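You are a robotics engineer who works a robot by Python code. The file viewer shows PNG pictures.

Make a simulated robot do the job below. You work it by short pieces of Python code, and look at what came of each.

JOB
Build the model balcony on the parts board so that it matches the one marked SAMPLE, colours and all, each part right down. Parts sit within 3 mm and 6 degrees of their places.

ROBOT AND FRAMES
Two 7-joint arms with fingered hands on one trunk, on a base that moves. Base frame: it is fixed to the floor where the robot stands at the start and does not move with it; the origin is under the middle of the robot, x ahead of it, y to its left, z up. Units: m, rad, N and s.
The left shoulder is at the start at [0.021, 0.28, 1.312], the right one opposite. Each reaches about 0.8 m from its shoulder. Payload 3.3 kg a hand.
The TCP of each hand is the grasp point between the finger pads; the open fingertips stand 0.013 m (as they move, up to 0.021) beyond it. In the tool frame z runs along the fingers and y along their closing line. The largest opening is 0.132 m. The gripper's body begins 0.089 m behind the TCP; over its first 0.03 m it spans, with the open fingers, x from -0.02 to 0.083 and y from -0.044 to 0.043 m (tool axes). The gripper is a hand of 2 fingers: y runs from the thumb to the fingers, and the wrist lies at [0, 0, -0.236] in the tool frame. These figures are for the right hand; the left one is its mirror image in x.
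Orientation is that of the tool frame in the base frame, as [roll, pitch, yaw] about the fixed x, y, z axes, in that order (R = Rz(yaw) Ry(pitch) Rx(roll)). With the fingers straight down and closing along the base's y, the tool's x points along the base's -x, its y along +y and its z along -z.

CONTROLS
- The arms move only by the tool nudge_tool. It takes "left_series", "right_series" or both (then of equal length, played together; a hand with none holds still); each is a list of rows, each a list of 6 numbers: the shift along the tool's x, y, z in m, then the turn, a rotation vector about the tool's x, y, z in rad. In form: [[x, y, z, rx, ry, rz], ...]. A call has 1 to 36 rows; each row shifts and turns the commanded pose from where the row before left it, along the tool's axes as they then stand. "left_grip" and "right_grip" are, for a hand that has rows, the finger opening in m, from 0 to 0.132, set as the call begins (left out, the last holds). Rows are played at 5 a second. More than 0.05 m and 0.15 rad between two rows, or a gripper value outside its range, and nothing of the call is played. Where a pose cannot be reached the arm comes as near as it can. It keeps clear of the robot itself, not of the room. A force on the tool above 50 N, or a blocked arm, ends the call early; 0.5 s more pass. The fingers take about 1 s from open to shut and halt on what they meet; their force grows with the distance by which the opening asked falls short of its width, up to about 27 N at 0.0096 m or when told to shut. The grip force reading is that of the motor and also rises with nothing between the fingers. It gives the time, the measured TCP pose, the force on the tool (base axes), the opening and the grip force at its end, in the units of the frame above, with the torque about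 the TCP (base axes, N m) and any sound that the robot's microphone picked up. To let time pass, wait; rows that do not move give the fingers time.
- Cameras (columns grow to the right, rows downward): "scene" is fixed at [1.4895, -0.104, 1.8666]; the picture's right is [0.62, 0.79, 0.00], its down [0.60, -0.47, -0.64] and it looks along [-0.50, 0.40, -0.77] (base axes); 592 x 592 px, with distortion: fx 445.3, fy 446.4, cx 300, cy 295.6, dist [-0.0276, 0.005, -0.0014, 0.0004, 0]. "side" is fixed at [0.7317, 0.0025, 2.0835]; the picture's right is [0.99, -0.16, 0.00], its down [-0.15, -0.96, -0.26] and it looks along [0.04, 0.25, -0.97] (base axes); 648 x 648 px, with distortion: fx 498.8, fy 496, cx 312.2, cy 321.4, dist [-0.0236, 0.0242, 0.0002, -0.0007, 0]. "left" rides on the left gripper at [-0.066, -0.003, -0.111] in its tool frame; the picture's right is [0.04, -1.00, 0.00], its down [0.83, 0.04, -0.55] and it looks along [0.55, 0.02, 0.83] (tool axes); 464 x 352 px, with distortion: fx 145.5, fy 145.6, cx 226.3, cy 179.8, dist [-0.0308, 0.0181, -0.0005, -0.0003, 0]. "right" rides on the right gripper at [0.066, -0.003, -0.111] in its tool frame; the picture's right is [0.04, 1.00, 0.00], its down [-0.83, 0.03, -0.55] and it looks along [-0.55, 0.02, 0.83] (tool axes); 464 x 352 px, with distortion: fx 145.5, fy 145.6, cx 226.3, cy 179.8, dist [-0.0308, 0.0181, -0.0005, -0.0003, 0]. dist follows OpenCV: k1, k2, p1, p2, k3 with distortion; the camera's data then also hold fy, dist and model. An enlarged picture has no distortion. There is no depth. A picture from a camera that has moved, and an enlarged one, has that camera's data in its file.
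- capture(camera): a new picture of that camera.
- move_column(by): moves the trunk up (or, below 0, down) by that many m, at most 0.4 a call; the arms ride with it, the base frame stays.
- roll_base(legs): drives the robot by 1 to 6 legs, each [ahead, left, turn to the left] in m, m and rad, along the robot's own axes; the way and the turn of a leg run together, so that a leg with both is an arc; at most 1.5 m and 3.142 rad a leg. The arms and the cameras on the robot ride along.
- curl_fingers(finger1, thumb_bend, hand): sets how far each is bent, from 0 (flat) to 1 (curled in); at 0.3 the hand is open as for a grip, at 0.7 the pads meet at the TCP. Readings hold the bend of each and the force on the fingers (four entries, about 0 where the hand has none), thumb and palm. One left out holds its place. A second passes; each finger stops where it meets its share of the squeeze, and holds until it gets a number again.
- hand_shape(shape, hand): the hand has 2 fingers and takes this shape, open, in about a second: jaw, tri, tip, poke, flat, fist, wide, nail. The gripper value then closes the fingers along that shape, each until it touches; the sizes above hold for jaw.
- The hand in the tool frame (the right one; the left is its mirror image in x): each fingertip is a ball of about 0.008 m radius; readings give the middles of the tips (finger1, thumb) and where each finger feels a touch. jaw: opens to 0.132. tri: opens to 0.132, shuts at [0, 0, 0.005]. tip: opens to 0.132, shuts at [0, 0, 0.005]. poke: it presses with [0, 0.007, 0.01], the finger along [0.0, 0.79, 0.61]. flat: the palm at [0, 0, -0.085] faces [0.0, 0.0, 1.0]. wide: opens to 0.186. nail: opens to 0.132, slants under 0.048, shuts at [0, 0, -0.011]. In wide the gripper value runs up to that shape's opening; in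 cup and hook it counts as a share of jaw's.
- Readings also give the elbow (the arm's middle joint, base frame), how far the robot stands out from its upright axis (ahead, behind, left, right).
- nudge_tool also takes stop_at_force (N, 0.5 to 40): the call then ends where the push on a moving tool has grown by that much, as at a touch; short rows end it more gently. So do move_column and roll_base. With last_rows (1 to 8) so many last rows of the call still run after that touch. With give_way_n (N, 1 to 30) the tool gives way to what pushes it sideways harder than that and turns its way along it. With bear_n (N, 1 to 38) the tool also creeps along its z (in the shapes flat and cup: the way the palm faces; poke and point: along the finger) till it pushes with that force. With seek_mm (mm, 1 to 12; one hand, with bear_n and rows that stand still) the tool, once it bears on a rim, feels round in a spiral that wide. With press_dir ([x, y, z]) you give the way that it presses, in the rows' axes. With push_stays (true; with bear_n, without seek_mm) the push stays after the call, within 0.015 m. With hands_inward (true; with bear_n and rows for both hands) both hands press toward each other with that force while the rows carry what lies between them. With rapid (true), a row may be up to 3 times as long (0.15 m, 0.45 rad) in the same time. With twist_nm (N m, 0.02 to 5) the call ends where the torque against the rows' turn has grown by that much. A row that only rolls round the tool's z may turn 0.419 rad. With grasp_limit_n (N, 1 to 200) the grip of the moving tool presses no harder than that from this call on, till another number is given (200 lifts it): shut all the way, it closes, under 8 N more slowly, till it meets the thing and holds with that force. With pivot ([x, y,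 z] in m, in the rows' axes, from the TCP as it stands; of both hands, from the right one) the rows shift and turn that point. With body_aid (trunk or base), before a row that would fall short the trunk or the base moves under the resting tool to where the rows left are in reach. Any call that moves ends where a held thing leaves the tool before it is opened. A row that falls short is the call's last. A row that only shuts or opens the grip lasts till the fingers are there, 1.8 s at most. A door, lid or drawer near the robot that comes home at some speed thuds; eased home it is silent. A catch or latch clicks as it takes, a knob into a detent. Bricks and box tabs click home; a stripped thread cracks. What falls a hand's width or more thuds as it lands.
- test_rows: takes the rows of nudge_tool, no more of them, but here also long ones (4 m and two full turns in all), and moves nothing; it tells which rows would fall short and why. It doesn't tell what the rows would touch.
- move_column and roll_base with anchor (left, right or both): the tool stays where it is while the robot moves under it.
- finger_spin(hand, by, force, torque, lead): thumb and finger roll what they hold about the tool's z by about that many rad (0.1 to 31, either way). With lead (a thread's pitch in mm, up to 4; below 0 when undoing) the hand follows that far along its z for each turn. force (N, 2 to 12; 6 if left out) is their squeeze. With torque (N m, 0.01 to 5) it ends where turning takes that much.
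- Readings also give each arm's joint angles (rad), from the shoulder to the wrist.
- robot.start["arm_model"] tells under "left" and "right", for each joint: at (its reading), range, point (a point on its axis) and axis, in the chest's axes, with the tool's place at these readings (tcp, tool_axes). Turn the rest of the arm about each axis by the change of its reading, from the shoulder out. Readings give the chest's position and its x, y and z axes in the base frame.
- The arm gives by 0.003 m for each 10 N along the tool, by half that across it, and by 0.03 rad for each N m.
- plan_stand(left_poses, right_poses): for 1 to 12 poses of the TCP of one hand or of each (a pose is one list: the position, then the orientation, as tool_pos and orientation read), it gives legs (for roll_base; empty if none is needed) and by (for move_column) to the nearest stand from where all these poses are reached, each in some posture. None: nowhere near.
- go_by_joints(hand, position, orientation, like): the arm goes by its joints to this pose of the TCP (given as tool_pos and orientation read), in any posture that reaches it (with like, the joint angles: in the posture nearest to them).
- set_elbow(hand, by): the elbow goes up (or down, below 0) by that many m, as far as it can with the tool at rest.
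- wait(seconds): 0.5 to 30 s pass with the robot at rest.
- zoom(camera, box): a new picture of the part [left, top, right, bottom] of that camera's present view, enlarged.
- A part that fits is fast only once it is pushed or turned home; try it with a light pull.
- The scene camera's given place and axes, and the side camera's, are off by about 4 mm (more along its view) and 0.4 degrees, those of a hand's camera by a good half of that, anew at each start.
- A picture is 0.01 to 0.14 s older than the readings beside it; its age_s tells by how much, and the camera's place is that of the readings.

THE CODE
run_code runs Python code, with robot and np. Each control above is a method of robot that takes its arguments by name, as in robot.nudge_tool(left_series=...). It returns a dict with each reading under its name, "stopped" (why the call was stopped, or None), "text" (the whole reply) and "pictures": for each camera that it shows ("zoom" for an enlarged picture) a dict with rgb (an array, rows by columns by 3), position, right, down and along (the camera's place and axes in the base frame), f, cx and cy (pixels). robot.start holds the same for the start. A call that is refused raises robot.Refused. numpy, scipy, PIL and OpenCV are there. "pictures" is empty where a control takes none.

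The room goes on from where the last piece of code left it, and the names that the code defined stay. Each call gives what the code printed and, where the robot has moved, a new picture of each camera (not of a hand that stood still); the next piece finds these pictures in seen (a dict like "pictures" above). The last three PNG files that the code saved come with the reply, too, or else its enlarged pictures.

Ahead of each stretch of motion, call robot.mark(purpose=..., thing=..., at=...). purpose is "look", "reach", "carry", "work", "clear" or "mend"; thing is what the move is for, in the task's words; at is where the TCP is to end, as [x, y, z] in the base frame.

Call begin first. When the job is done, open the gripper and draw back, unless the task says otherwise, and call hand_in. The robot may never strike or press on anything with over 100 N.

Request:
begin()

```text
The code runs in /workdir/runs/start0.
clock: 0.0
left_tool_pos: [0.3566, 0.3093, 1.108]
left_orientation: [3.141, -0.002, -3.14]
left_ft_force: [0.4, 0.7, 0.2]
left_torque: [0.02, 0.01, 0.03]
left_gripper_width: 0.1319
left_grasp_force: 0.0
left_shape: jaw
left_bend: [0.3, 0.3]
left_finger forces: [0.1, 0.0, 0.0, 0.1, 0.0, 0.0]
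left_fingertips: [[0.001, 0.0741, 0.0053], [-0.0001, -0.0742, 0.0053]]
left_joint angles: [2.126, 0.773, -1.918, 1.983, -1.461, 0.37, -1.977]
left_elbow: [0.2232, 0.465, 1.4234]
right_tool_pos: [0.3459, 0.0205, 1.1223]
right_orientation: [-3.138, 0.0, -3.141]
right_ft_force: [-1.0, -0.3, 0.2]
right_torque: [0.01, -0.03, 0.02]
right_gripper_width: 0.1317
right_grasp_force: 0.0
right_shape: jaw
right_bend: [0.3, 0.3]
right_finger forces: [0.0, 0.0, 0.0, 0.1, 0.0, 0.0]
right_fingertips: [[-0.0012, 0.0738, 0.0051], [0.0002, -0.0733, 0.0053]]
right_joint angles: [2.082, -0.267, -1.765, 1.312, -1.374, 0.552, 1.588]
right_elbow: [0.2638, -0.175, 1.442]
trunk travel left (down, up): [-0.593, 0.168]
robot x, y, heading: [0.0023, -0.0015, -0.001]
stands out: [0.449, 0.28, 0.535, 0.342]
chest position: [0.0056, 0.0024, 1.3112]
chest axes: [[1.0, 0.0, -0.0092], [0.0, 1.0, -0.0018], [0.0092, 0.0018, 1.0]]
at 0 s; pictures: scene, right, left, side
```

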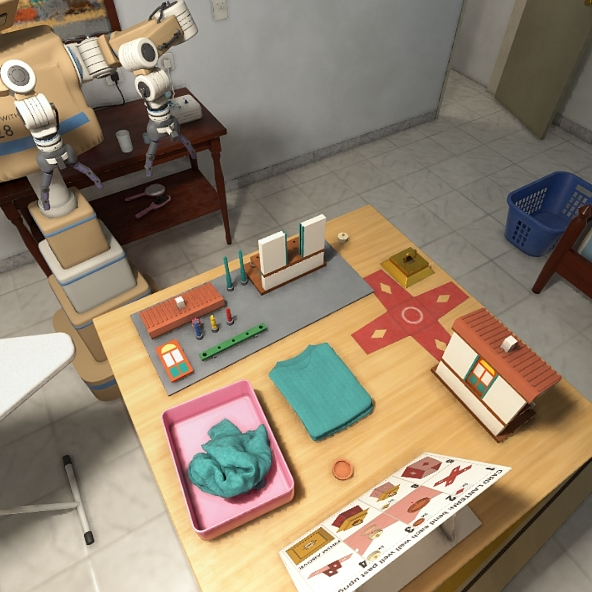

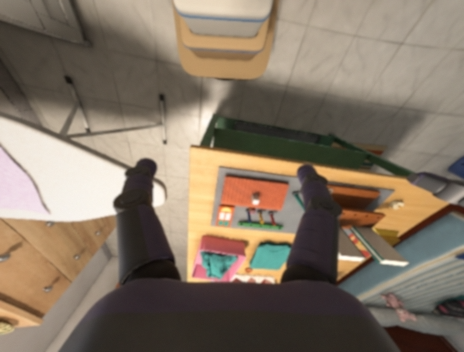

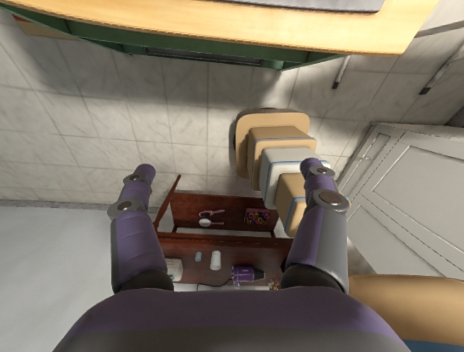

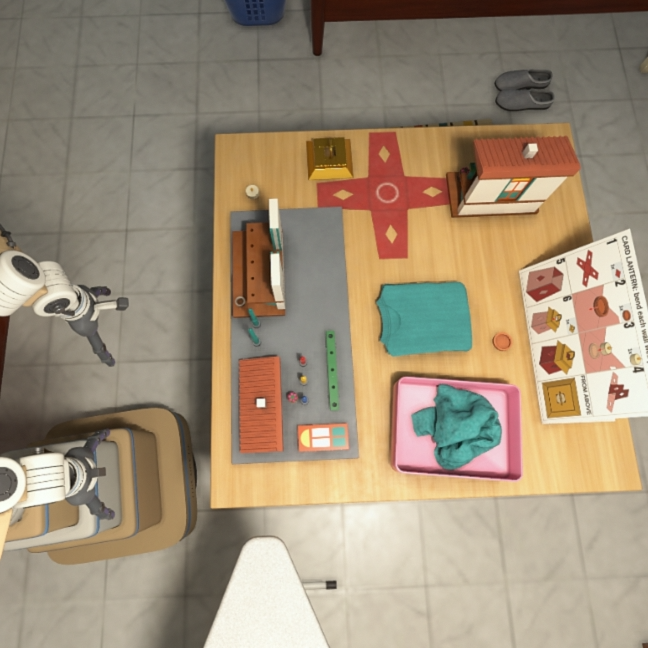

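```python
import numpy as np, cv2
from PIL import Image
print(robot.start.keys())
for k,v in robot.start['pictures'].items():
    print(k,{a:b for a,b in v.items() if a!='rgb'})
print(robot.start['arm_model'])
z=robot.zoom(camera='scene',box=[120,190,400,410])
z=robot.zoom(camera='scene',box=[420,295,580,455])
z=robot.zoom(camera='side',box=[435,110,595,240])
```

```text
dict_keys(['stopped', 'text', 'clock', 'left_tool_pos', 'left_orientation', 'left_ft_force', 'left_torque', 'left_gripper_width', 'left_grasp_force', 'left_shape', 'left_bend', 'left_finger forces', 'left_fingertips', 'left_joint angles', 'left_elbow', 'right_tool_pos', 'right_orientation', 'right_ft_force', 'right_torque', 'right_gripper_width', 'right_grasp_force', 'right_shape', 'right_bend', 'right_finger forces', 'right_fingertips', 'right_joint angles', 'right_elbow', 'trunk travel left (down, up)', 'robot x, y, heading', 'stands out', 'chest position', 'chest axes', 'pictures', 'arm_model'])
scene {'position': array([ 1.4895, -0.104 ,  1.8666]), 'right': array([0.6195, 0.785 , 0.    ]), 'down': array([ 0.6018, -0.4749, -0.6421]), 'along': array([-0.5041,  0.3978, -0.7666]), 'f': 445.3, 'cx': 300.0, 'cy': 295.6, 'fy': 446.4, 'dist': array([-0.0276,  0.005 , -0.0014,  0.0004,  0.    ]), 'model': 'radial', 'age_s': 0.08}
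right {'position': array([0.2804, 0.0193, 1.234 ]), 'right': array([-4.240e-02,  9.991e-01, -8.000e-04]), 'down': array([0.833 , 0.0358, 0.5522]), 'along': array([ 0.5517,  0.0228, -0.8337]), 'f': 145.5, 'cx': 226.3, 'cy': 179.8, 'fy': 145.6, 'dist': array([-0.0308,  0.0181, -0.0005, -0.0003,  0.    ]), 'model': 'radial', 'age_s': 0.034}
left {'position': array([0.4237, 0.3067, 1.2178]), 'right': array([-0.0399, -0.9992,  0.0014]), 'down': array([-0.8326,  0.034 ,  0.5528]), 'along': array([-0.5524,  0.0209, -0.8333]), 'f': 145.5, 'cx': 226.3, 'cy': 179.8, 'fy': 145.6, 'dist': array([-0.0308,  0.0181, -0.0005, -0.0003,  0.    ]), 'model': 'radial', 'age_s': 0.031}
side {'position': array([0.7317, 0.0025, 2.0835]), 'right': array([ 0.9878, -0.1555,  0.    ]), 'down': array([-0.1504, -0.9551, -0.2552]), 'along': array([ 0.0397,  0.2521, -0.9669]), 'f': 498.8, 'cx': 312.2, 'cy': 321.4, 'fy': 496.0, 'dist': array([-0.0236,  0.0242,  0.0002, -0.0007,  0.    ]), 'model': 'radial', 'age_s': 0.036}
{'left': {'at': [2.12581, 0.77248, -1.91777, 1.98304, -1.46154, 0.36949, -1.97781], 'range': [[-1.15192, 2.96706], [-0.40143, 2.56563], [-2.56563, 2.56563], [0.03491, 2.51327], [-1.46608, 1.46608], [-2.00713, 2.00713], [-3.00197, 3.00197]], 'point': [[0.0152, 0.2118, 0.0013], [0.0152, 0.2778, 0.0015], [0.0683, 0.3387, 0.0347], [0.213, 0.4618, 0.114], [0.3225, 0.2947, 0.1049], [0.3468, 0.305, 0.0392], [0.3474, 0.3052, -0.0158]], 'axis': [[0.0, -1.0, -0.0018], [-0.53, -0.0016, 0.848], [-0.6073, -0.6972, -0.3808], [0.2972, 0.2452, -0.9228], [-0.8517, -0.3689, -0.3723], [-0.3967, 0.918, -0.0021], [-0.0119, -0.0028, 0.9999]], 'slides': [False, False, False, False, False, False, False], 'tcp': [0.3496, 0.3057, -0.1971], 'tool_axes': [[-0.9999, -0.0009, -0.0119], [-0.0009, 1.0, 0.0028], [0.0119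, 0.0028, -0.9999]]}, 'right': {'at': [2.08165, -0.26791, -1.76488, 1.31284, -1.37375, 0.55135, 1.5879], 'range': [[-1.15192, 2.96706], [-0.40143, 2.56563], [-2.56563, 2.56563], [0.03491, 2.51327], [-1.46608, 1.46608], [-2.00713, 2.00713], [-3.00197, 3.00197]], 'point': [[0.0153, -0.2166, 0.0005], [0.0153, -0.2826, 0.0004], [0.0886, -0.2596, 0.0419], [0.256, -0.179, 0.1304], [0.2972, 0.016, 0.1133], [0.335, 0.0168, 0.0534], [0.3357, 0.0169, -0.0016]], 'axis': [[0.0, -1.0, -0.0018], [0.4921, 0.0016, -0.8706], [0.8395, 0.2638, 0.475], [-0.5273, 0.1844, 0.8294], [0.8452, 0.0136, 0.5343], [-0.0176, 0.9998, 0.0025], [0.0122, 0.0027, -0.9999]], 'slides': [False, False, False, False, False, False, False], 'tcp': [0.3379, 0.0174, -0.1829], 'tool_axes': [[-0.9999, -0.0004, -0.0122], [-0.0005, 1.0, 0.0027], [0.0122, 0.0027, -0.9999]]}}
at 0 s; pictures: 002_zoom.png, 003_zoom.png, 004_zoom.png
```

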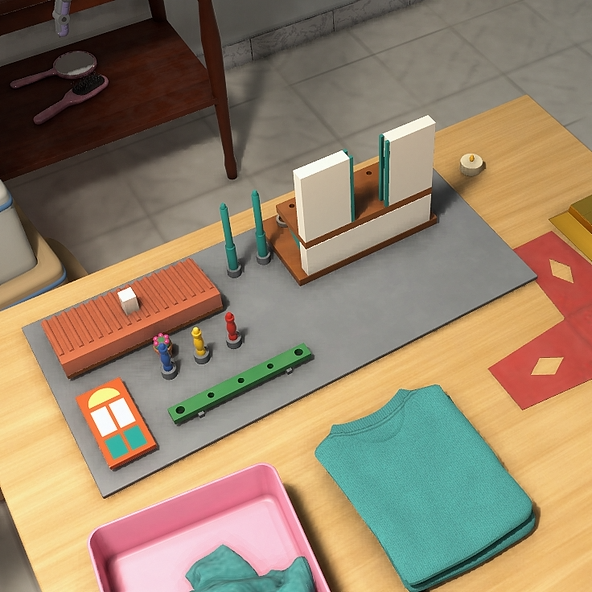

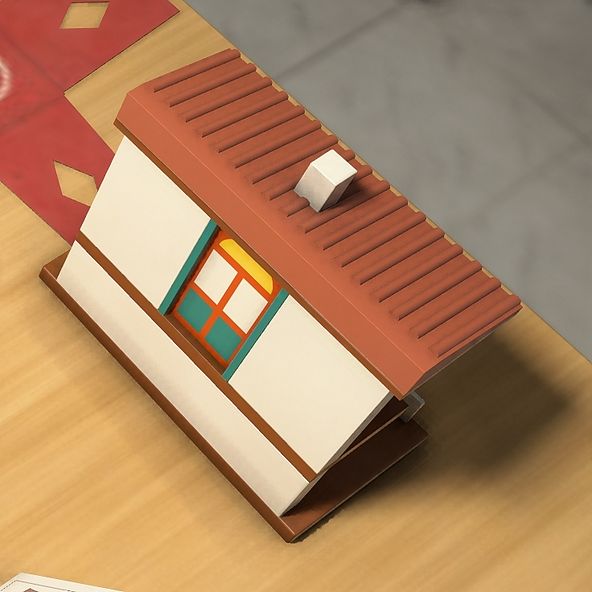

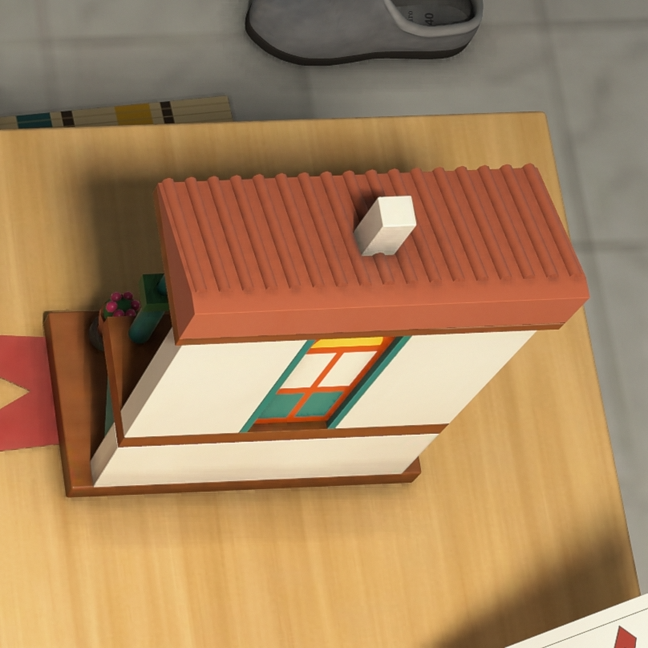

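```python
z=robot.zoom(camera='side',box=[205,190,345,330])
z=robot.zoom(camera='side',box=[225,290,345,410])
z=robot.zoom(camera='side',box=[230,350,360,480])
```

```text
at 0 s; pictures: 005_zoom.png, 006_zoom.png, 007_zoom.png
```

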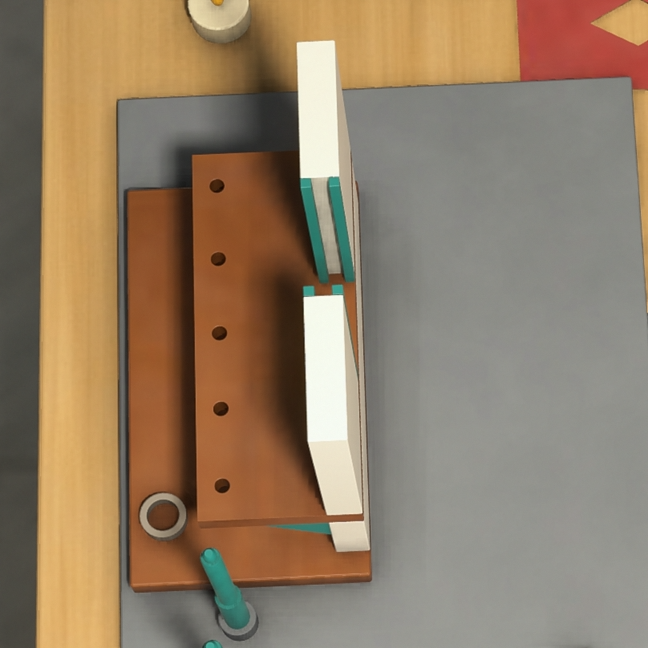

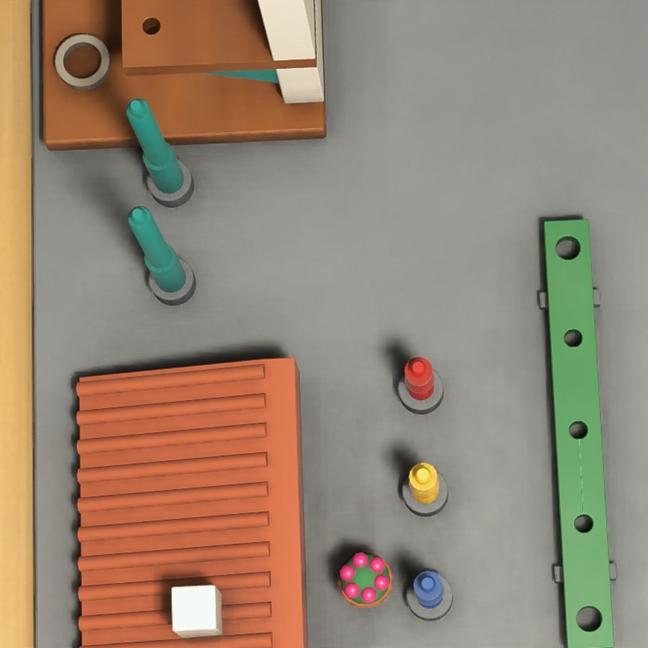

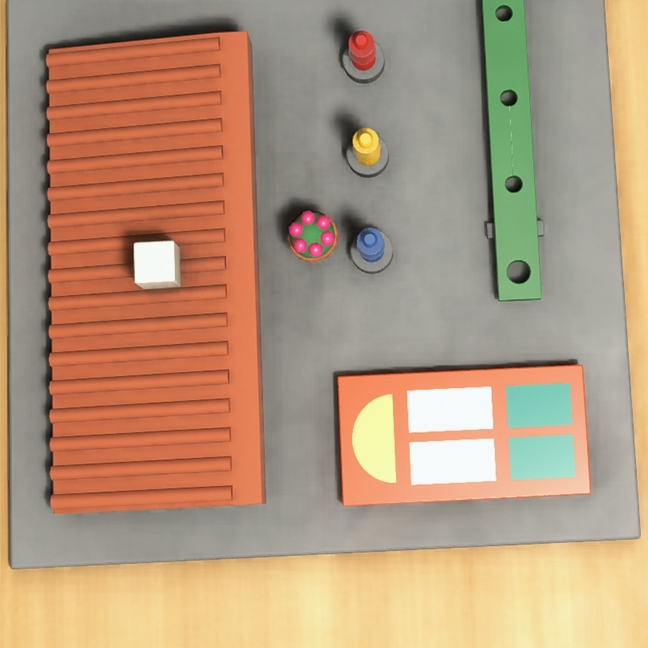

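```python
z=robot.zoom(camera='scene',box=[215,200,335,320])
z=robot.zoom(camera='scene',box=[180,280,280,380])
z=robot.zoom(camera='scene',box=[130,275,240,385])
```

```text
at 0 s; pictures: 008_zoom.png, 009_zoom.png, 010_zoom.png
```

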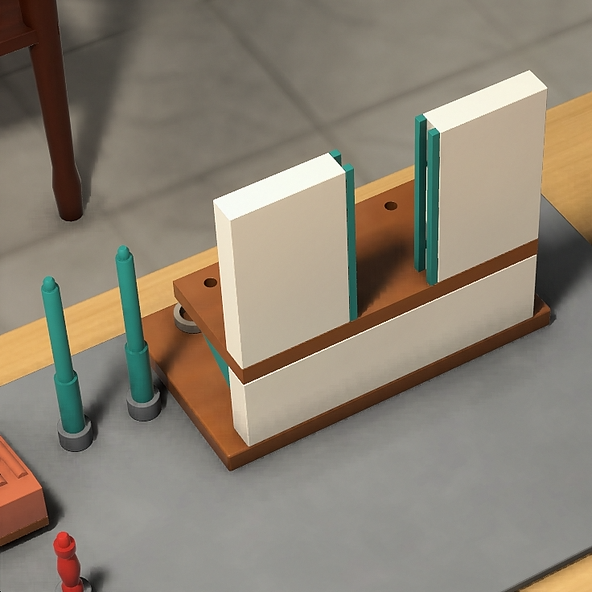

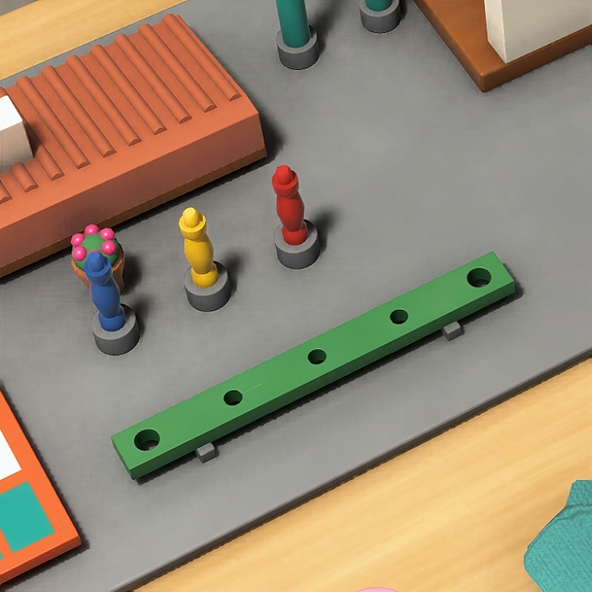

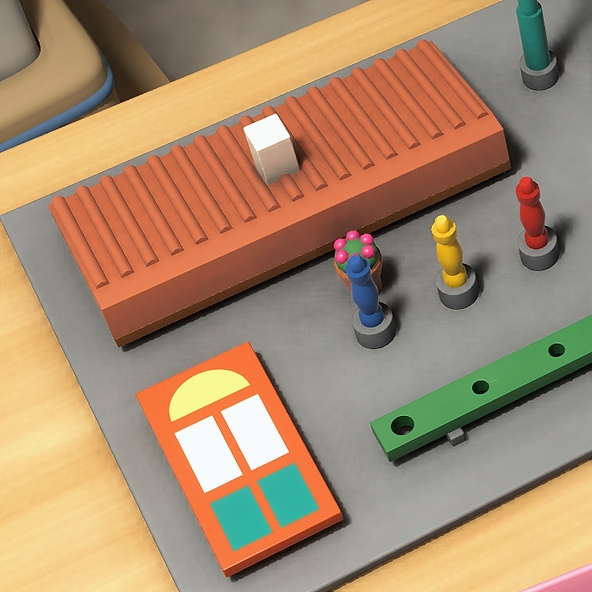

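```python
import numpy as np, cv2, os
from scipy.spatial.transform import Rotation as Rot
np.set_printoptions(precision=4,suppress=True,linewidth=150)
def Z(cam,box):
    return robot.zoom(camera=cam,box=box)['pictures']['zoom']
def Kof(p):
    return np.array([[p['f'],0,p['cx']],[0,p.get('fy',p['f']),p['cy']],[0,0,1.]])
def Rof(p):
    return np.array([p['right'],p['down'],p['along']],float)
def ray(p,uv):
    uv=np.array(uv,float).reshape(1,1,2)
    d=p.get('dist',None)
    if d is not None:
        n=cv2.undistortPoints(uv,Kof(p),np.array(d,float)).ravel()
    else:
        n=np.array([(uv[0,0,0]-p['cx'])/p['f'],(uv[0,0,1]-p['cy'])/p.get('fy',p['f'])])
    v=Rof(p).T@np.array([n[0],n[1],1.]); return np.array(p['position'],float),v/np.linalg.norm(v)
def proj(p,X):
    X=np.atleast_2d(np.array(X,float))
    c=(X-np.array(p['position']))@Rof(p).T
    d=p.get('dist',None)
    if d is None: d=np.zeros(5)
    uv,_=cv2.projectPoints(c,np.zeros(3),np.zeros(3),Kof(p),np.array(d,float))
    return uv.reshape(-1,2)
def tri(*obs):
    A=np.zeros((3,3));b=np.zeros(3);rs=[]
    for p,uv in obs:
        o,v=ray(p,uv);M=np.eye(3)-np.outer(v,v);A+=M;b+=M@o;rs.append((o,M))
    X=np.linalg.solve(A,b)
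    return X,[round(float(np.linalg.norm(M@(X-o))),4) for o,M in rs]
def onz(p,uv,z):
    o,v=ray(p,uv);return o+v*(z-o[2])/v[2]
zs1=Z('side',[205,190,345,330]); zs2=Z('side',[225,290,345,410]); zs3=Z('side',[230,350,360,480])
zc1=Z('scene',[215,200,335,320]); zc2=Z('scene',[180,280,280,380]); zc3=Z('scene',[130,275,240,385])
print({a:b for a,b in zs1.items() if a!='rgb'})
print('wall top outer -y corner +x',tri((zs1,(346,440)),(zc1,(231,220))))
print('wall top outer -y corner -x',tri((zs1,(308,441)),(zc1,(214,200))))
print('wall top outer +y corner +x',tri((zs1,(334,41)),(zc1,(547,88))))
print('wall top outer +y corner -x',tri((zs1,(297,42)),(zc1,(531,70))))
print('hole -y',tri((zs1,(222,486)),(zc1,(210,283))))
print('hole 4',tri((zs1,(218,259)),(zc1,(391,205))))
print('base corner',tri((zs1,(371,571)),(zc1,(229,459))))
print('pillar1 top',tri((zs2,(138,106)),(zc1,(124,249))))
print('pillar2 top',tri((zs2,(139,214)),(zc1,(50,280))))
print('red top',tri((zs2,(418,367)),(zc2,(284,170))))
print('yel top',tri((zs2,(422,474)),(zc2,(191,213))))
print('blu top',tri((zs2,(428,583)),(zc2,(96,257))))
for a,b in [((567,247),(479,277)),((573,338),(398,316)),((578,430),(317,356)),((583,523),(233,398)),((588,618),(146,439))]:
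    print('rail hole',tri((zs2,a),(zc2,b)))
print('door',tri((zs3,(338,377)),(zc3,(249,343))),tri((zs3,(343,505)),(zc3,(137,395))),tri((zs3,(591,493)),(zc3,(224,569))),tri((zs3,(583,365)),(zc3,(342,512))))
print('chimney',tri((zs3,(133,241)),(zc3,(275,113))),tri((zs3,(175,283)),(zc3,(256,151))))
```

```text
{'position': array([0.7317, 0.0025, 2.0835]), 'right': array([ 0.9878, -0.1555,  0.    ]), 'down': array([-0.1504, -0.9551, -0.2552]), 'along': array([ 0.0397,  0.2521, -0.9669]), 'f': 2291.6, 'cx': 494.9, 'cy': 608.4, 'age_s': 0.036}
wall top outer -y corner +x (array([0.7158, 0.375 , 1.0105]), [0.0035, 0.0035])
wall top outer -y corner -x (array([0.6971, 0.3768, 1.0114]), [0.0039, 0.0039])
wall top outer +y corner +x (array([0.7395, 0.5899, 1.0111]), [0.0048, 0.0048])
wall top outer +y corner -x (array([0.7206, 0.593 , 1.0107]), [0.0044, 0.0044])
hole -y (array([0.6431, 0.4013, 0.8874]), [0.0046, 0.0046])
hole 4 (array([0.6577, 0.534 , 0.888 ]), [0.0047, 0.0047])
base corner (array([0.7157, 0.3604, 0.8144]), [0.006, 0.006])
pillar1 top (array([0.6371, 0.3471, 0.9445]), [0.0038, 0.0038])
pillar2 top (array([0.6314, 0.2984, 0.9439]), [0.0037, 0.0037])
red top (array([0.7426, 0.2264, 0.8667]), [0.0039, 0.0039])
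yel top (array([0.737 , 0.1773, 0.8663]), [0.0038, 0.0038])
blu top (array([0.7323, 0.1281, 0.8669]), [0.0036, 0.0036])
rail hole (array([0.8232, 0.2819, 0.8188]), [0.0045, 0.0045])
rail hole (array([0.8186, 0.2371, 0.8198]), [0.0044, 0.0044])
rail hole (array([0.8138, 0.1932, 0.8194]), [0.004, 0.004])
rail hole (array([0.8088, 0.1492, 0.8185]), [0.0041, 0.0041])
rail hole (array([0.8038, 0.1049, 0.8194]), [0.0042, 0.0042])
door (array([0.7059, 0.0675, 0.8149]), [0.0038, 0.0038]) (array([0.6991, 0.0055, 0.8151]), [0.0038, 0.0038]) (array([ 0.8218, -0.0077,  0.8183]), [0.0035, 0.0035]) (array([0.8288, 0.0544, 0.817 ]), [0.0035, 0.0035])
chimney (array([0.6172, 0.1441, 0.8671]), [0.0046, 0.0046]) (array([0.6351, 0.1218, 0.8675]), [0.0035, 0.0035])
at 0 s; pictures: 014_zoom.png, 015_zoom.png, 016_zoom.png
```

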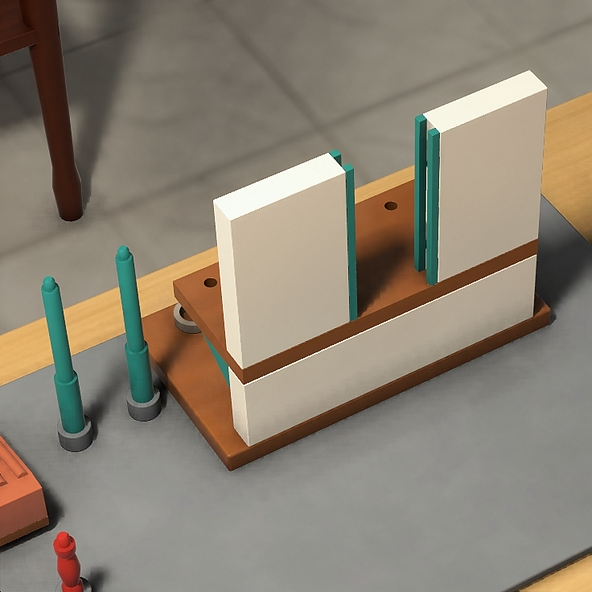

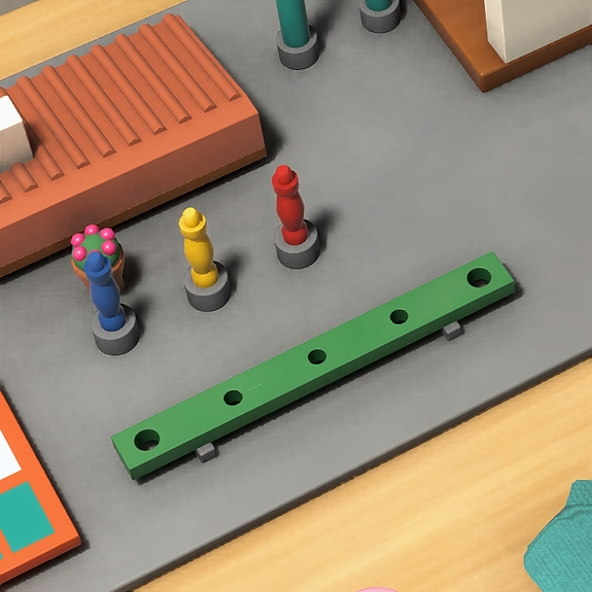

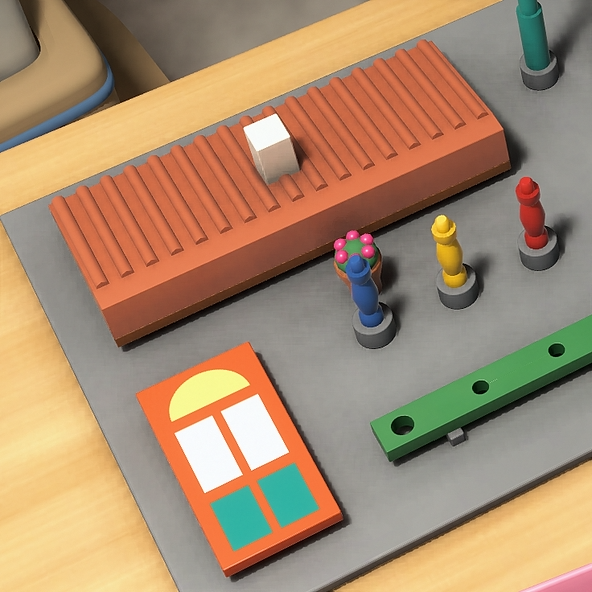

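```python
zs4=Z('side',[435,110,595,240]); zc4=Z('scene',[420,295,580,455])
sc=robot.start['pictures']['scene']; sd=robot.start['pictures']['side']
print('sample roof ridge back -x',tri((zs4,(193,311)),(zc4,(128,92))))
print('sample roof ridge back +x',tri((zs4,(590,296)),(zc4,(417,367))))
print('sample roof front +x',tri((zs4,(536,170)),(zc4,(521,305))))
print('sample roof front -x',tri((zs4,(157,186)),(zc4,(234,50))))
print('sample base back +x',tri((zs4,(420,470)),(zc4,(294,534))))
print('sample base back -x',tri((zs4,(68,488)),(zc4,(40,271))))
for n,uv in dict(a=(215,134),b=(570,123),c=(641,490),d=(211,507)).items(): print(n,onz(sd,uv,0.80))
print('board',[onz(sd,uv,0.805) for uv in [(231,211),(342,207),(358,458),(232,463)]])
print('basket',[onz(sd,uv,0.25) for uv in [(225,0),(255,25),(285,5)]])
print('bed',[onz(sd,uv,0.0) for uv in [(317,54),(500,15),(640,10)]],[onz(sd,uv,0.4) for uv in [(317,20),(500,15),(640,10)]])
print('slippers',[onz(sd,uv,0.02) for uv in [(495,70),(495,108),(553,108)]])
print('iron',[onz(sd,uv,0.85) for uv in [(265,537),(205,645),(328,645)]])
z=Z('side',[0,0,648,324]);z=Z('scene',[296,0,592,296]);z=Z('side',[440,140,500,200])
```

```text
sample roof ridge back -x (array([1.2269, 0.5695, 1.0398]), [0.0054, 0.0054])
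sample roof ridge back +x (array([1.454 , 0.5386, 1.047 ]), [0.006, 0.006])
sample roof front +x (array([1.4675, 0.6439, 1.0183]), [0.0047, 0.0047])
sample roof front -x (array([1.2397, 0.6737, 1.0128]), [0.0036, 0.0036])
sample base back +x (array([1.4629, 0.5483, 0.8101]), [0.0063, 0.0063])
sample base back -x (array([1.2196, 0.5759, 0.8019]), [0.0071, 0.0071])
a [0.5897 0.9533 0.8   ]
b [1.6444 0.828  0.8   ]
c [ 1.5158 -0.2139  0.8   ]
d [ 0.4688 -0.0878  0.8   ]
board [array([0.6084, 0.6914, 0.805 ]), array([0.9198, 0.655 , 0.805 ]), array([ 0.8416, -0.0292,  0.805 ]), array([0.5321, 0.0074, 0.805 ])]
basket [array([0.6501, 2.0682, 0.25  ]), array([0.7688, 1.9046, 0.25  ]), array([0.9196, 1.9966, 0.25  ])]
bed [array([1.061, 1.934, 0.   ]), array([2.0412, 2.0315, 0.    ]), array([2.7659, 1.9455, 0.    ])] [array([1.0254, 1.7346, 0.4   ]), array([1.7898, 1.642 , 0.4   ]), array([2.3753, 1.5724, 0.4   ])]
slippers [array([1.9179, 1.6843, 0.02  ]), array([1.862 , 1.4677, 0.02  ]), array([2.1416, 1.4246, 0.02  ])]
iron [array([ 0.5949, -0.1688,  0.85  ]), array([ 0.4359, -0.368 ,  0.85  ]), array([ 0.7021, -0.41  ,  0.85  ])]
at 0 s; pictures: 019_zoom.png, 020_zoom.png, 021_zoom.png
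```

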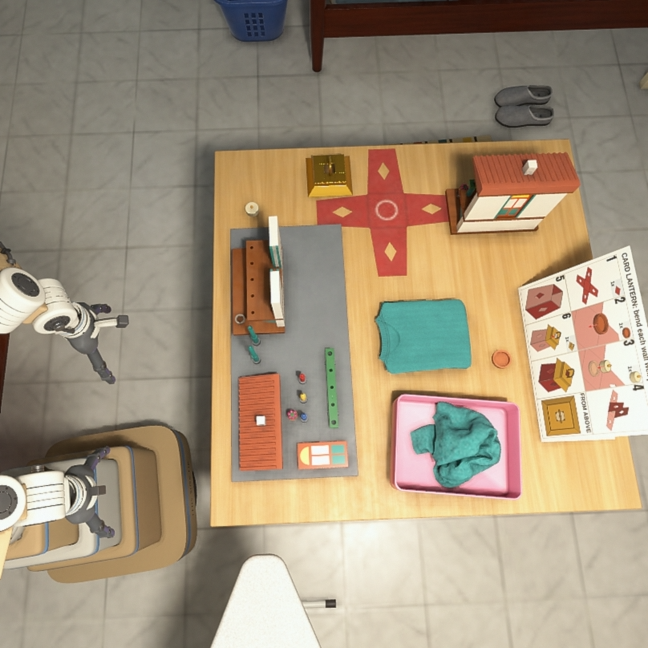

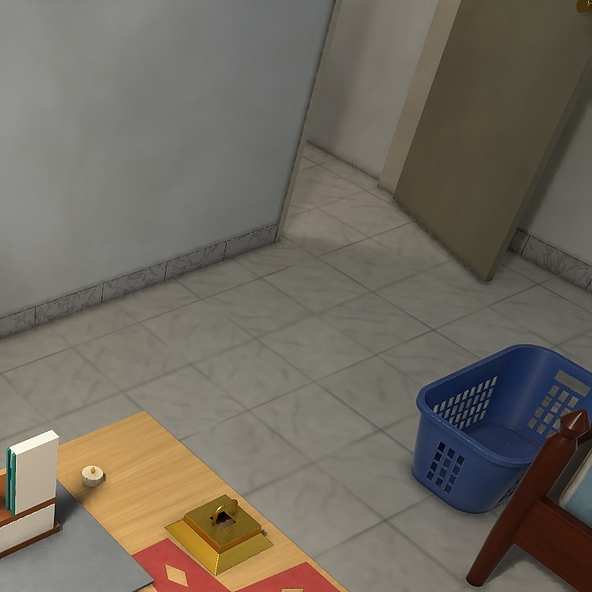

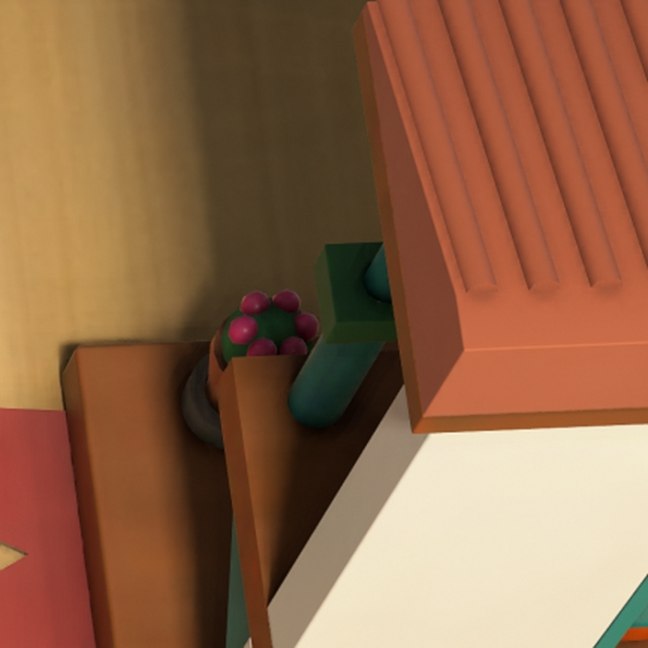

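```python
z=Z('scene',[10,110,120,220]);z=Z('right',[100,100,400,330]);z=Z('side',[0,230,240,590])
```

```text
at 0 s; pictures: 022_zoom.png, 023_zoom.png, 024_zoom.png
```

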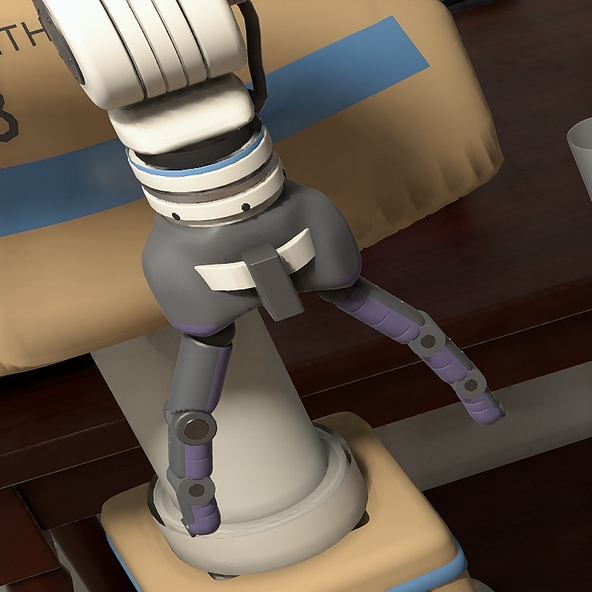

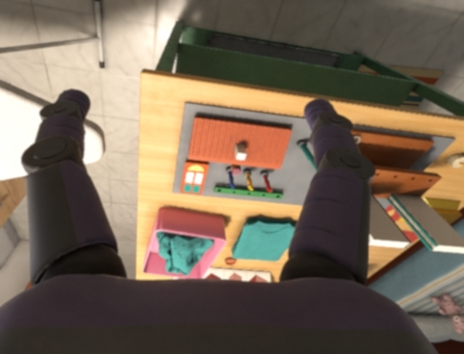

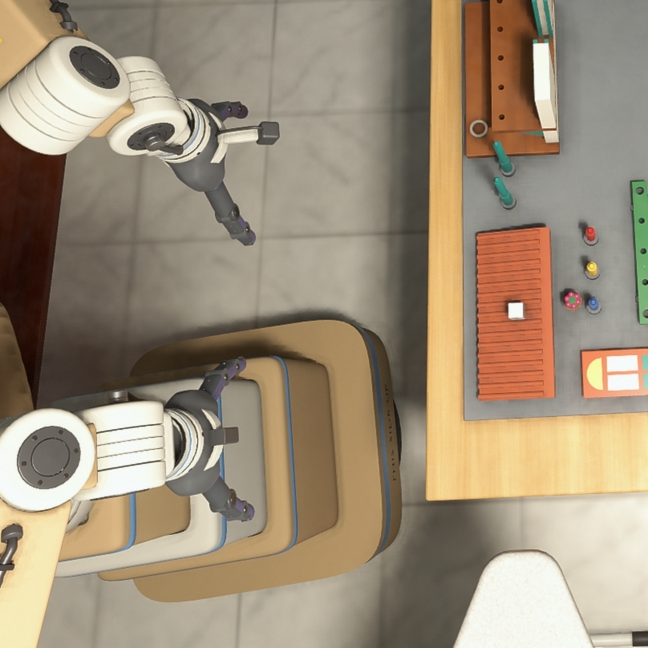

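```python
z=Z('left',[100,140,200,240]);z=Z('left',[0,0,464,150]);z=Z('scene',[120,80,220,180])
```

```text
at 0 s; pictures: 025_zoom.png, 026_zoom.png, 027_zoom.png
```

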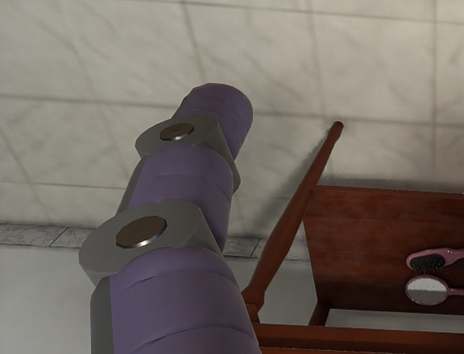

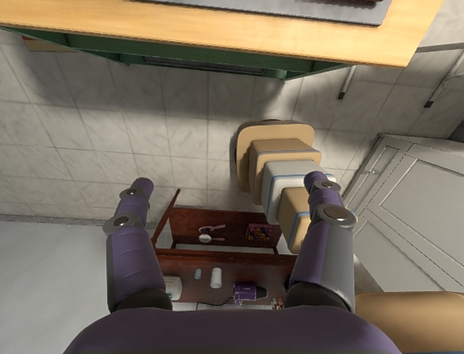

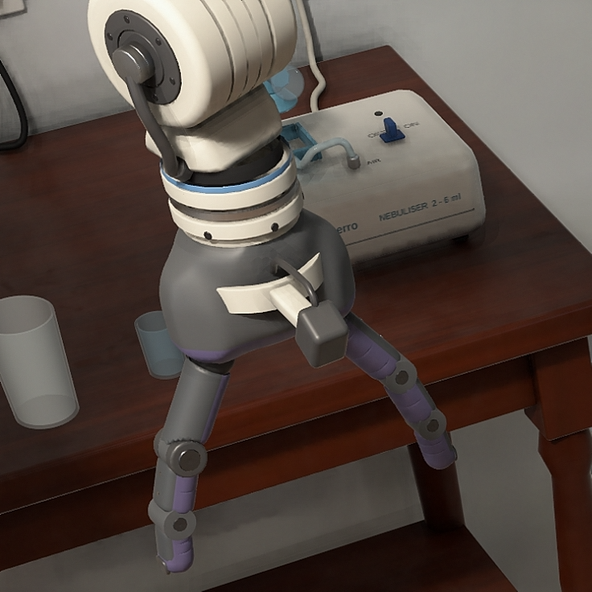

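```python
zd=Z('scene',[148,332,202,386]);zr=Z('scene',[192,330,232,370]);z=Z('right',[205,170,285,232])
```

```text
at 0 s; pictures: 028_zoom.png, 029_zoom.png, 030_zoom.png
```

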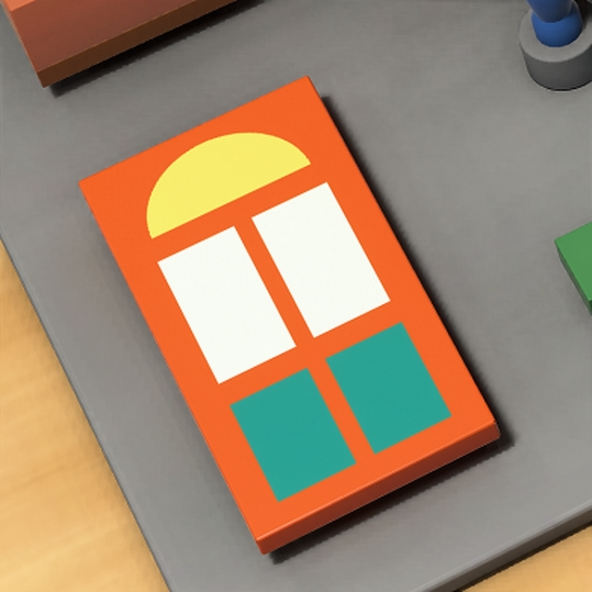

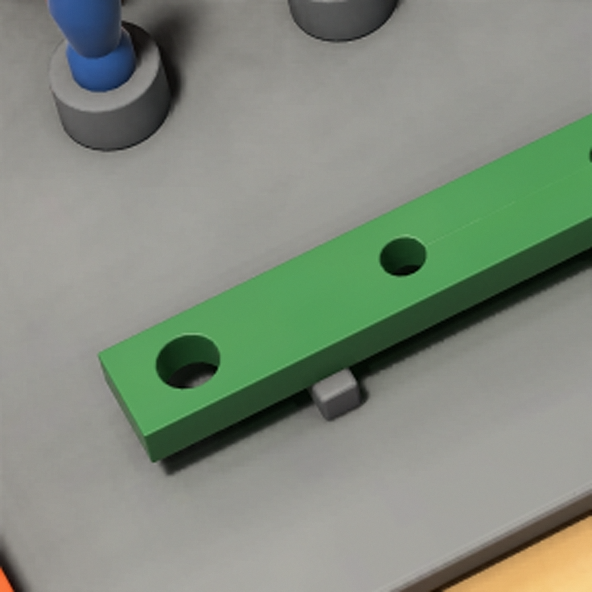

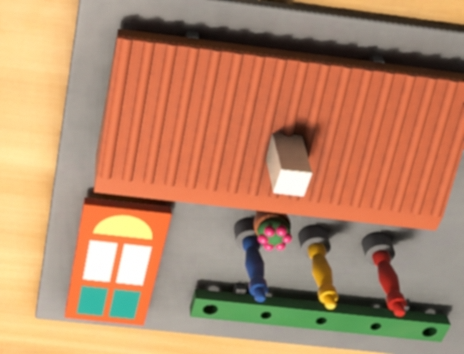

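```python
zp=Z('scene',[212,246,262,296]);zb=Z('scene',[186,298,242,344]);zg=Z('side',[255,218,305,268])
```

```text
at 0 s; pictures: 031_zoom.png, 032_zoom.png, 033_zoom.png
```

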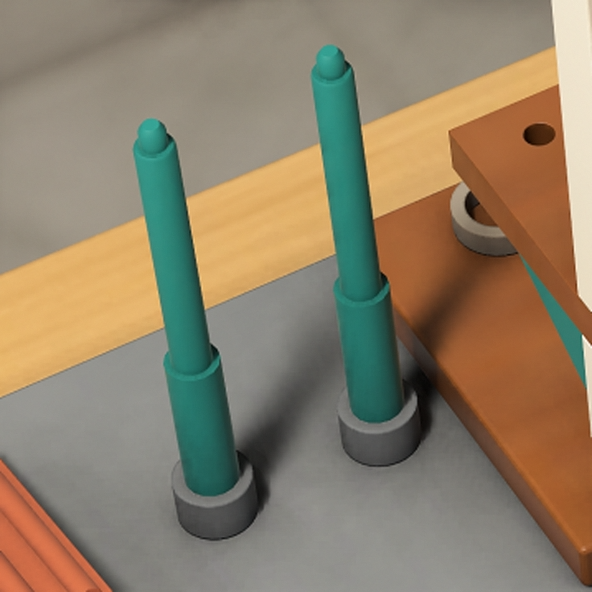

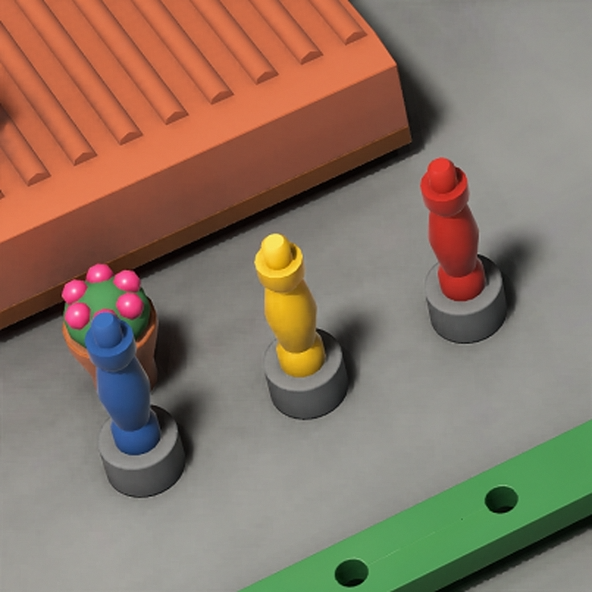

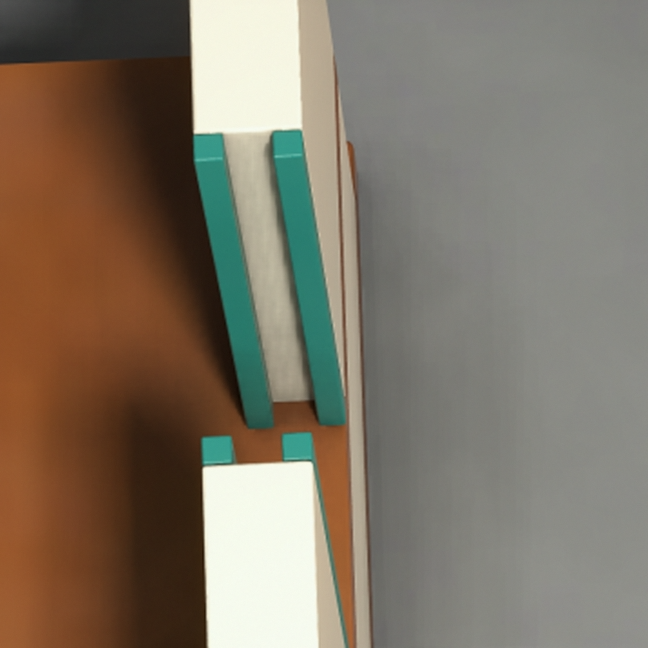

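```python
rp=robot.start['pictures']['right']; lp=robot.start['pictures']['left']
print('foot',onz(rp,(213,115),0.0),onz(lp,(280,71),0.0),tri((rp,(213,115)),(lp,(280,71))))
print('foot2',onz(rp,(330,134),0.0),onz(lp,(75,47),0.0),tri((rp,(330,134)),(lp,(75,47))))
print('table corner',tri((rp,(191,147)),(lp,(402,54)),(sd,(211,507)),(sc,(93,319))))
print('base front',onz(sd,(197,487),0.1),onz(sd,(190,487),0.25),onz(sd,(120,408),0.25),onz(sd,(120,558),0.25))
z=Z('left',[0,0,330,110]); z=Z('right',[180,90,440,200])
AM=robot.start['arm_model']
def fk(hand,q,full=False):
    m=AM[hand];R=np.eye(3);t=np.zeros(3);pts=[]
    for i in range(7):
        a=np.array(m['axis'][i]);a=a/np.linalg.norm(a);p=np.array(m['point'][i])
        pts.append(R@p+t)
        Ri=Rot.from_rotvec(a*(q[i]-m['at'][i])).as_matrix()
        t=t+R@(p-Ri@p);R=R@Ri
    T=np.array(m['tool_axes']).T
    if full: return R@np.array(m['tcp'])+t,R@T,pts
    return R@np.array(m['tcp'])+t,R@T
print(fk('right',AM['right']['at'],True))
```

```text
foot [ 0.4894 -0.0777  0.    ] [ 0.4843 -0.0617  0.    ] (array([ 0.4917, -0.0784, -0.0451]), [0.0059, 0.0059])
foot2 [0.5933 0.9143 0.    ] [0.6442 1.2381 0.    ] (array([0.396 , 0.3018, 1.0374]), [0.123, 0.123])
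table corner (array([ 0.46  , -0.0921,  0.7813]), [0.0042, 0.0018, 0.0057, 0.0054])
base front [ 0.2806 -0.0571  0.1   ] [ 0.2905 -0.0489  0.25  ] [0.0643 0.2653 0.25  ] [ 0.0339 -0.2423  0.25  ]
(array([ 0.3379,  0.0174, -0.1829]), array([[-0.9999, -0.0005,  0.0122],
       [-0.0004,  1.    ,  0.0027],
       [-0.0122,  0.0027, -0.9999]]), [array([ 0.0153, -0.2166,  0.0005]), array([ 0.0153, -0.2826,  0.0004]), array([ 0.0886, -0.2596,  0.0419]), array([ 0.256 , -0.179 ,  0.1304]), array([0.2972, 0.016 , 0.1133]), array([0.335 , 0.0168, 0.0534]), array([ 0.3357,  0.0169, -0.0016])])
at 0 s; pictures: 034_zoom.png, 035_zoom.png
```

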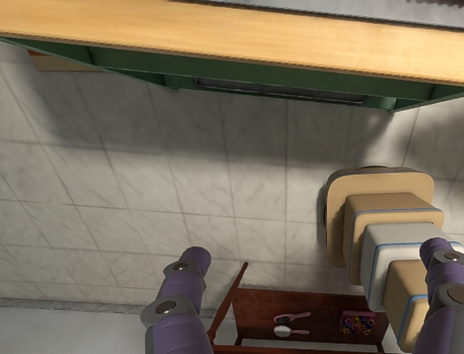

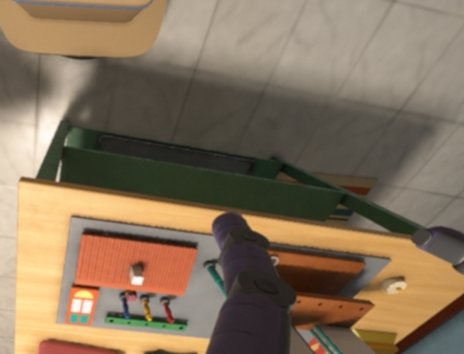

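```python
for x in [0.4,0.45,0.5,0.55,0.6,0.65,0.7]:
    r=robot.plan_stand(right_poses=[[x,-0.28,0.82,np.pi,0,np.pi]])
    print(x,{k:v for k,v in r.items() if k in('legs','by','text')} if r else r)
for z_ in [0.7,0.6,0.5,0.4,0.3]:
    r=robot.plan_stand(right_poses=[[0.65,-0.28,z_,np.pi,0,np.pi]])
    print(z_,{k:v for k,v in r.items() if k in('legs','by')} if r else r)
```

```text
0.4 {'text': 'legs: []\nby: -0.1', 'legs': [], 'by': -0.1}
0.45 {'text': 'legs: [[0.075, 0.0, 0.0]]\nby: 0.0', 'legs': [[0.075, 0.0, 0.0]], 'by': 0.0}
0.5 {'text': 'legs: [[0.075, 0.0, 0.0]]\nby: -0.1', 'legs': [[0.075, 0.0, 0.0]], 'by': -0.1}
0.55 {'text': 'legs: [[0.075, 0.0, 0.0]]\nby: -0.2', 'legs': [[0.075, 0.0, 0.0]], 'by': -0.2}
0.6 {'text': 'legs: [[0.15, 0.0, 0.0]]\nby: -0.1', 'legs': [[0.15, 0.0, 0.0]], 'by': -0.1}
0.65 {'text': 'legs: [[0.15, 0.0, 0.0], [0.0, 0.0, 0.262]]\nby: -0.1', 'legs': [[0.15, 0.0, 0.0], [0.0, 0.0, 0.262]], 'by': -0.1}
0.7 {'text': 'legs: [[0.15, 0.0, 0.0], [0.0, 0.0, 0.262]]\nby: -0.2', 'legs': [[0.15, 0.0, 0.0], [0.0, 0.0, 0.262]], 'by': -0.2}
0.7 {'legs': [[0.15, 0.0, 0.0]], 'by': -0.4}
0.6 {'legs': [[0.15, 0.0, 0.0]], 'by': -0.4}
0.5 {'legs': [[0.15, 0.0, 0.0]], 'by': -0.5}
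0.4 {'legs': [[0.15, 0.0, 0.0]], 'by': -0.5}
0.3 {'legs': [[0.15, 0.0, 0.0], [0.0, 0.0, 0.262]], 'by': -0.5}
at 0 s; pictures: scene, side
```

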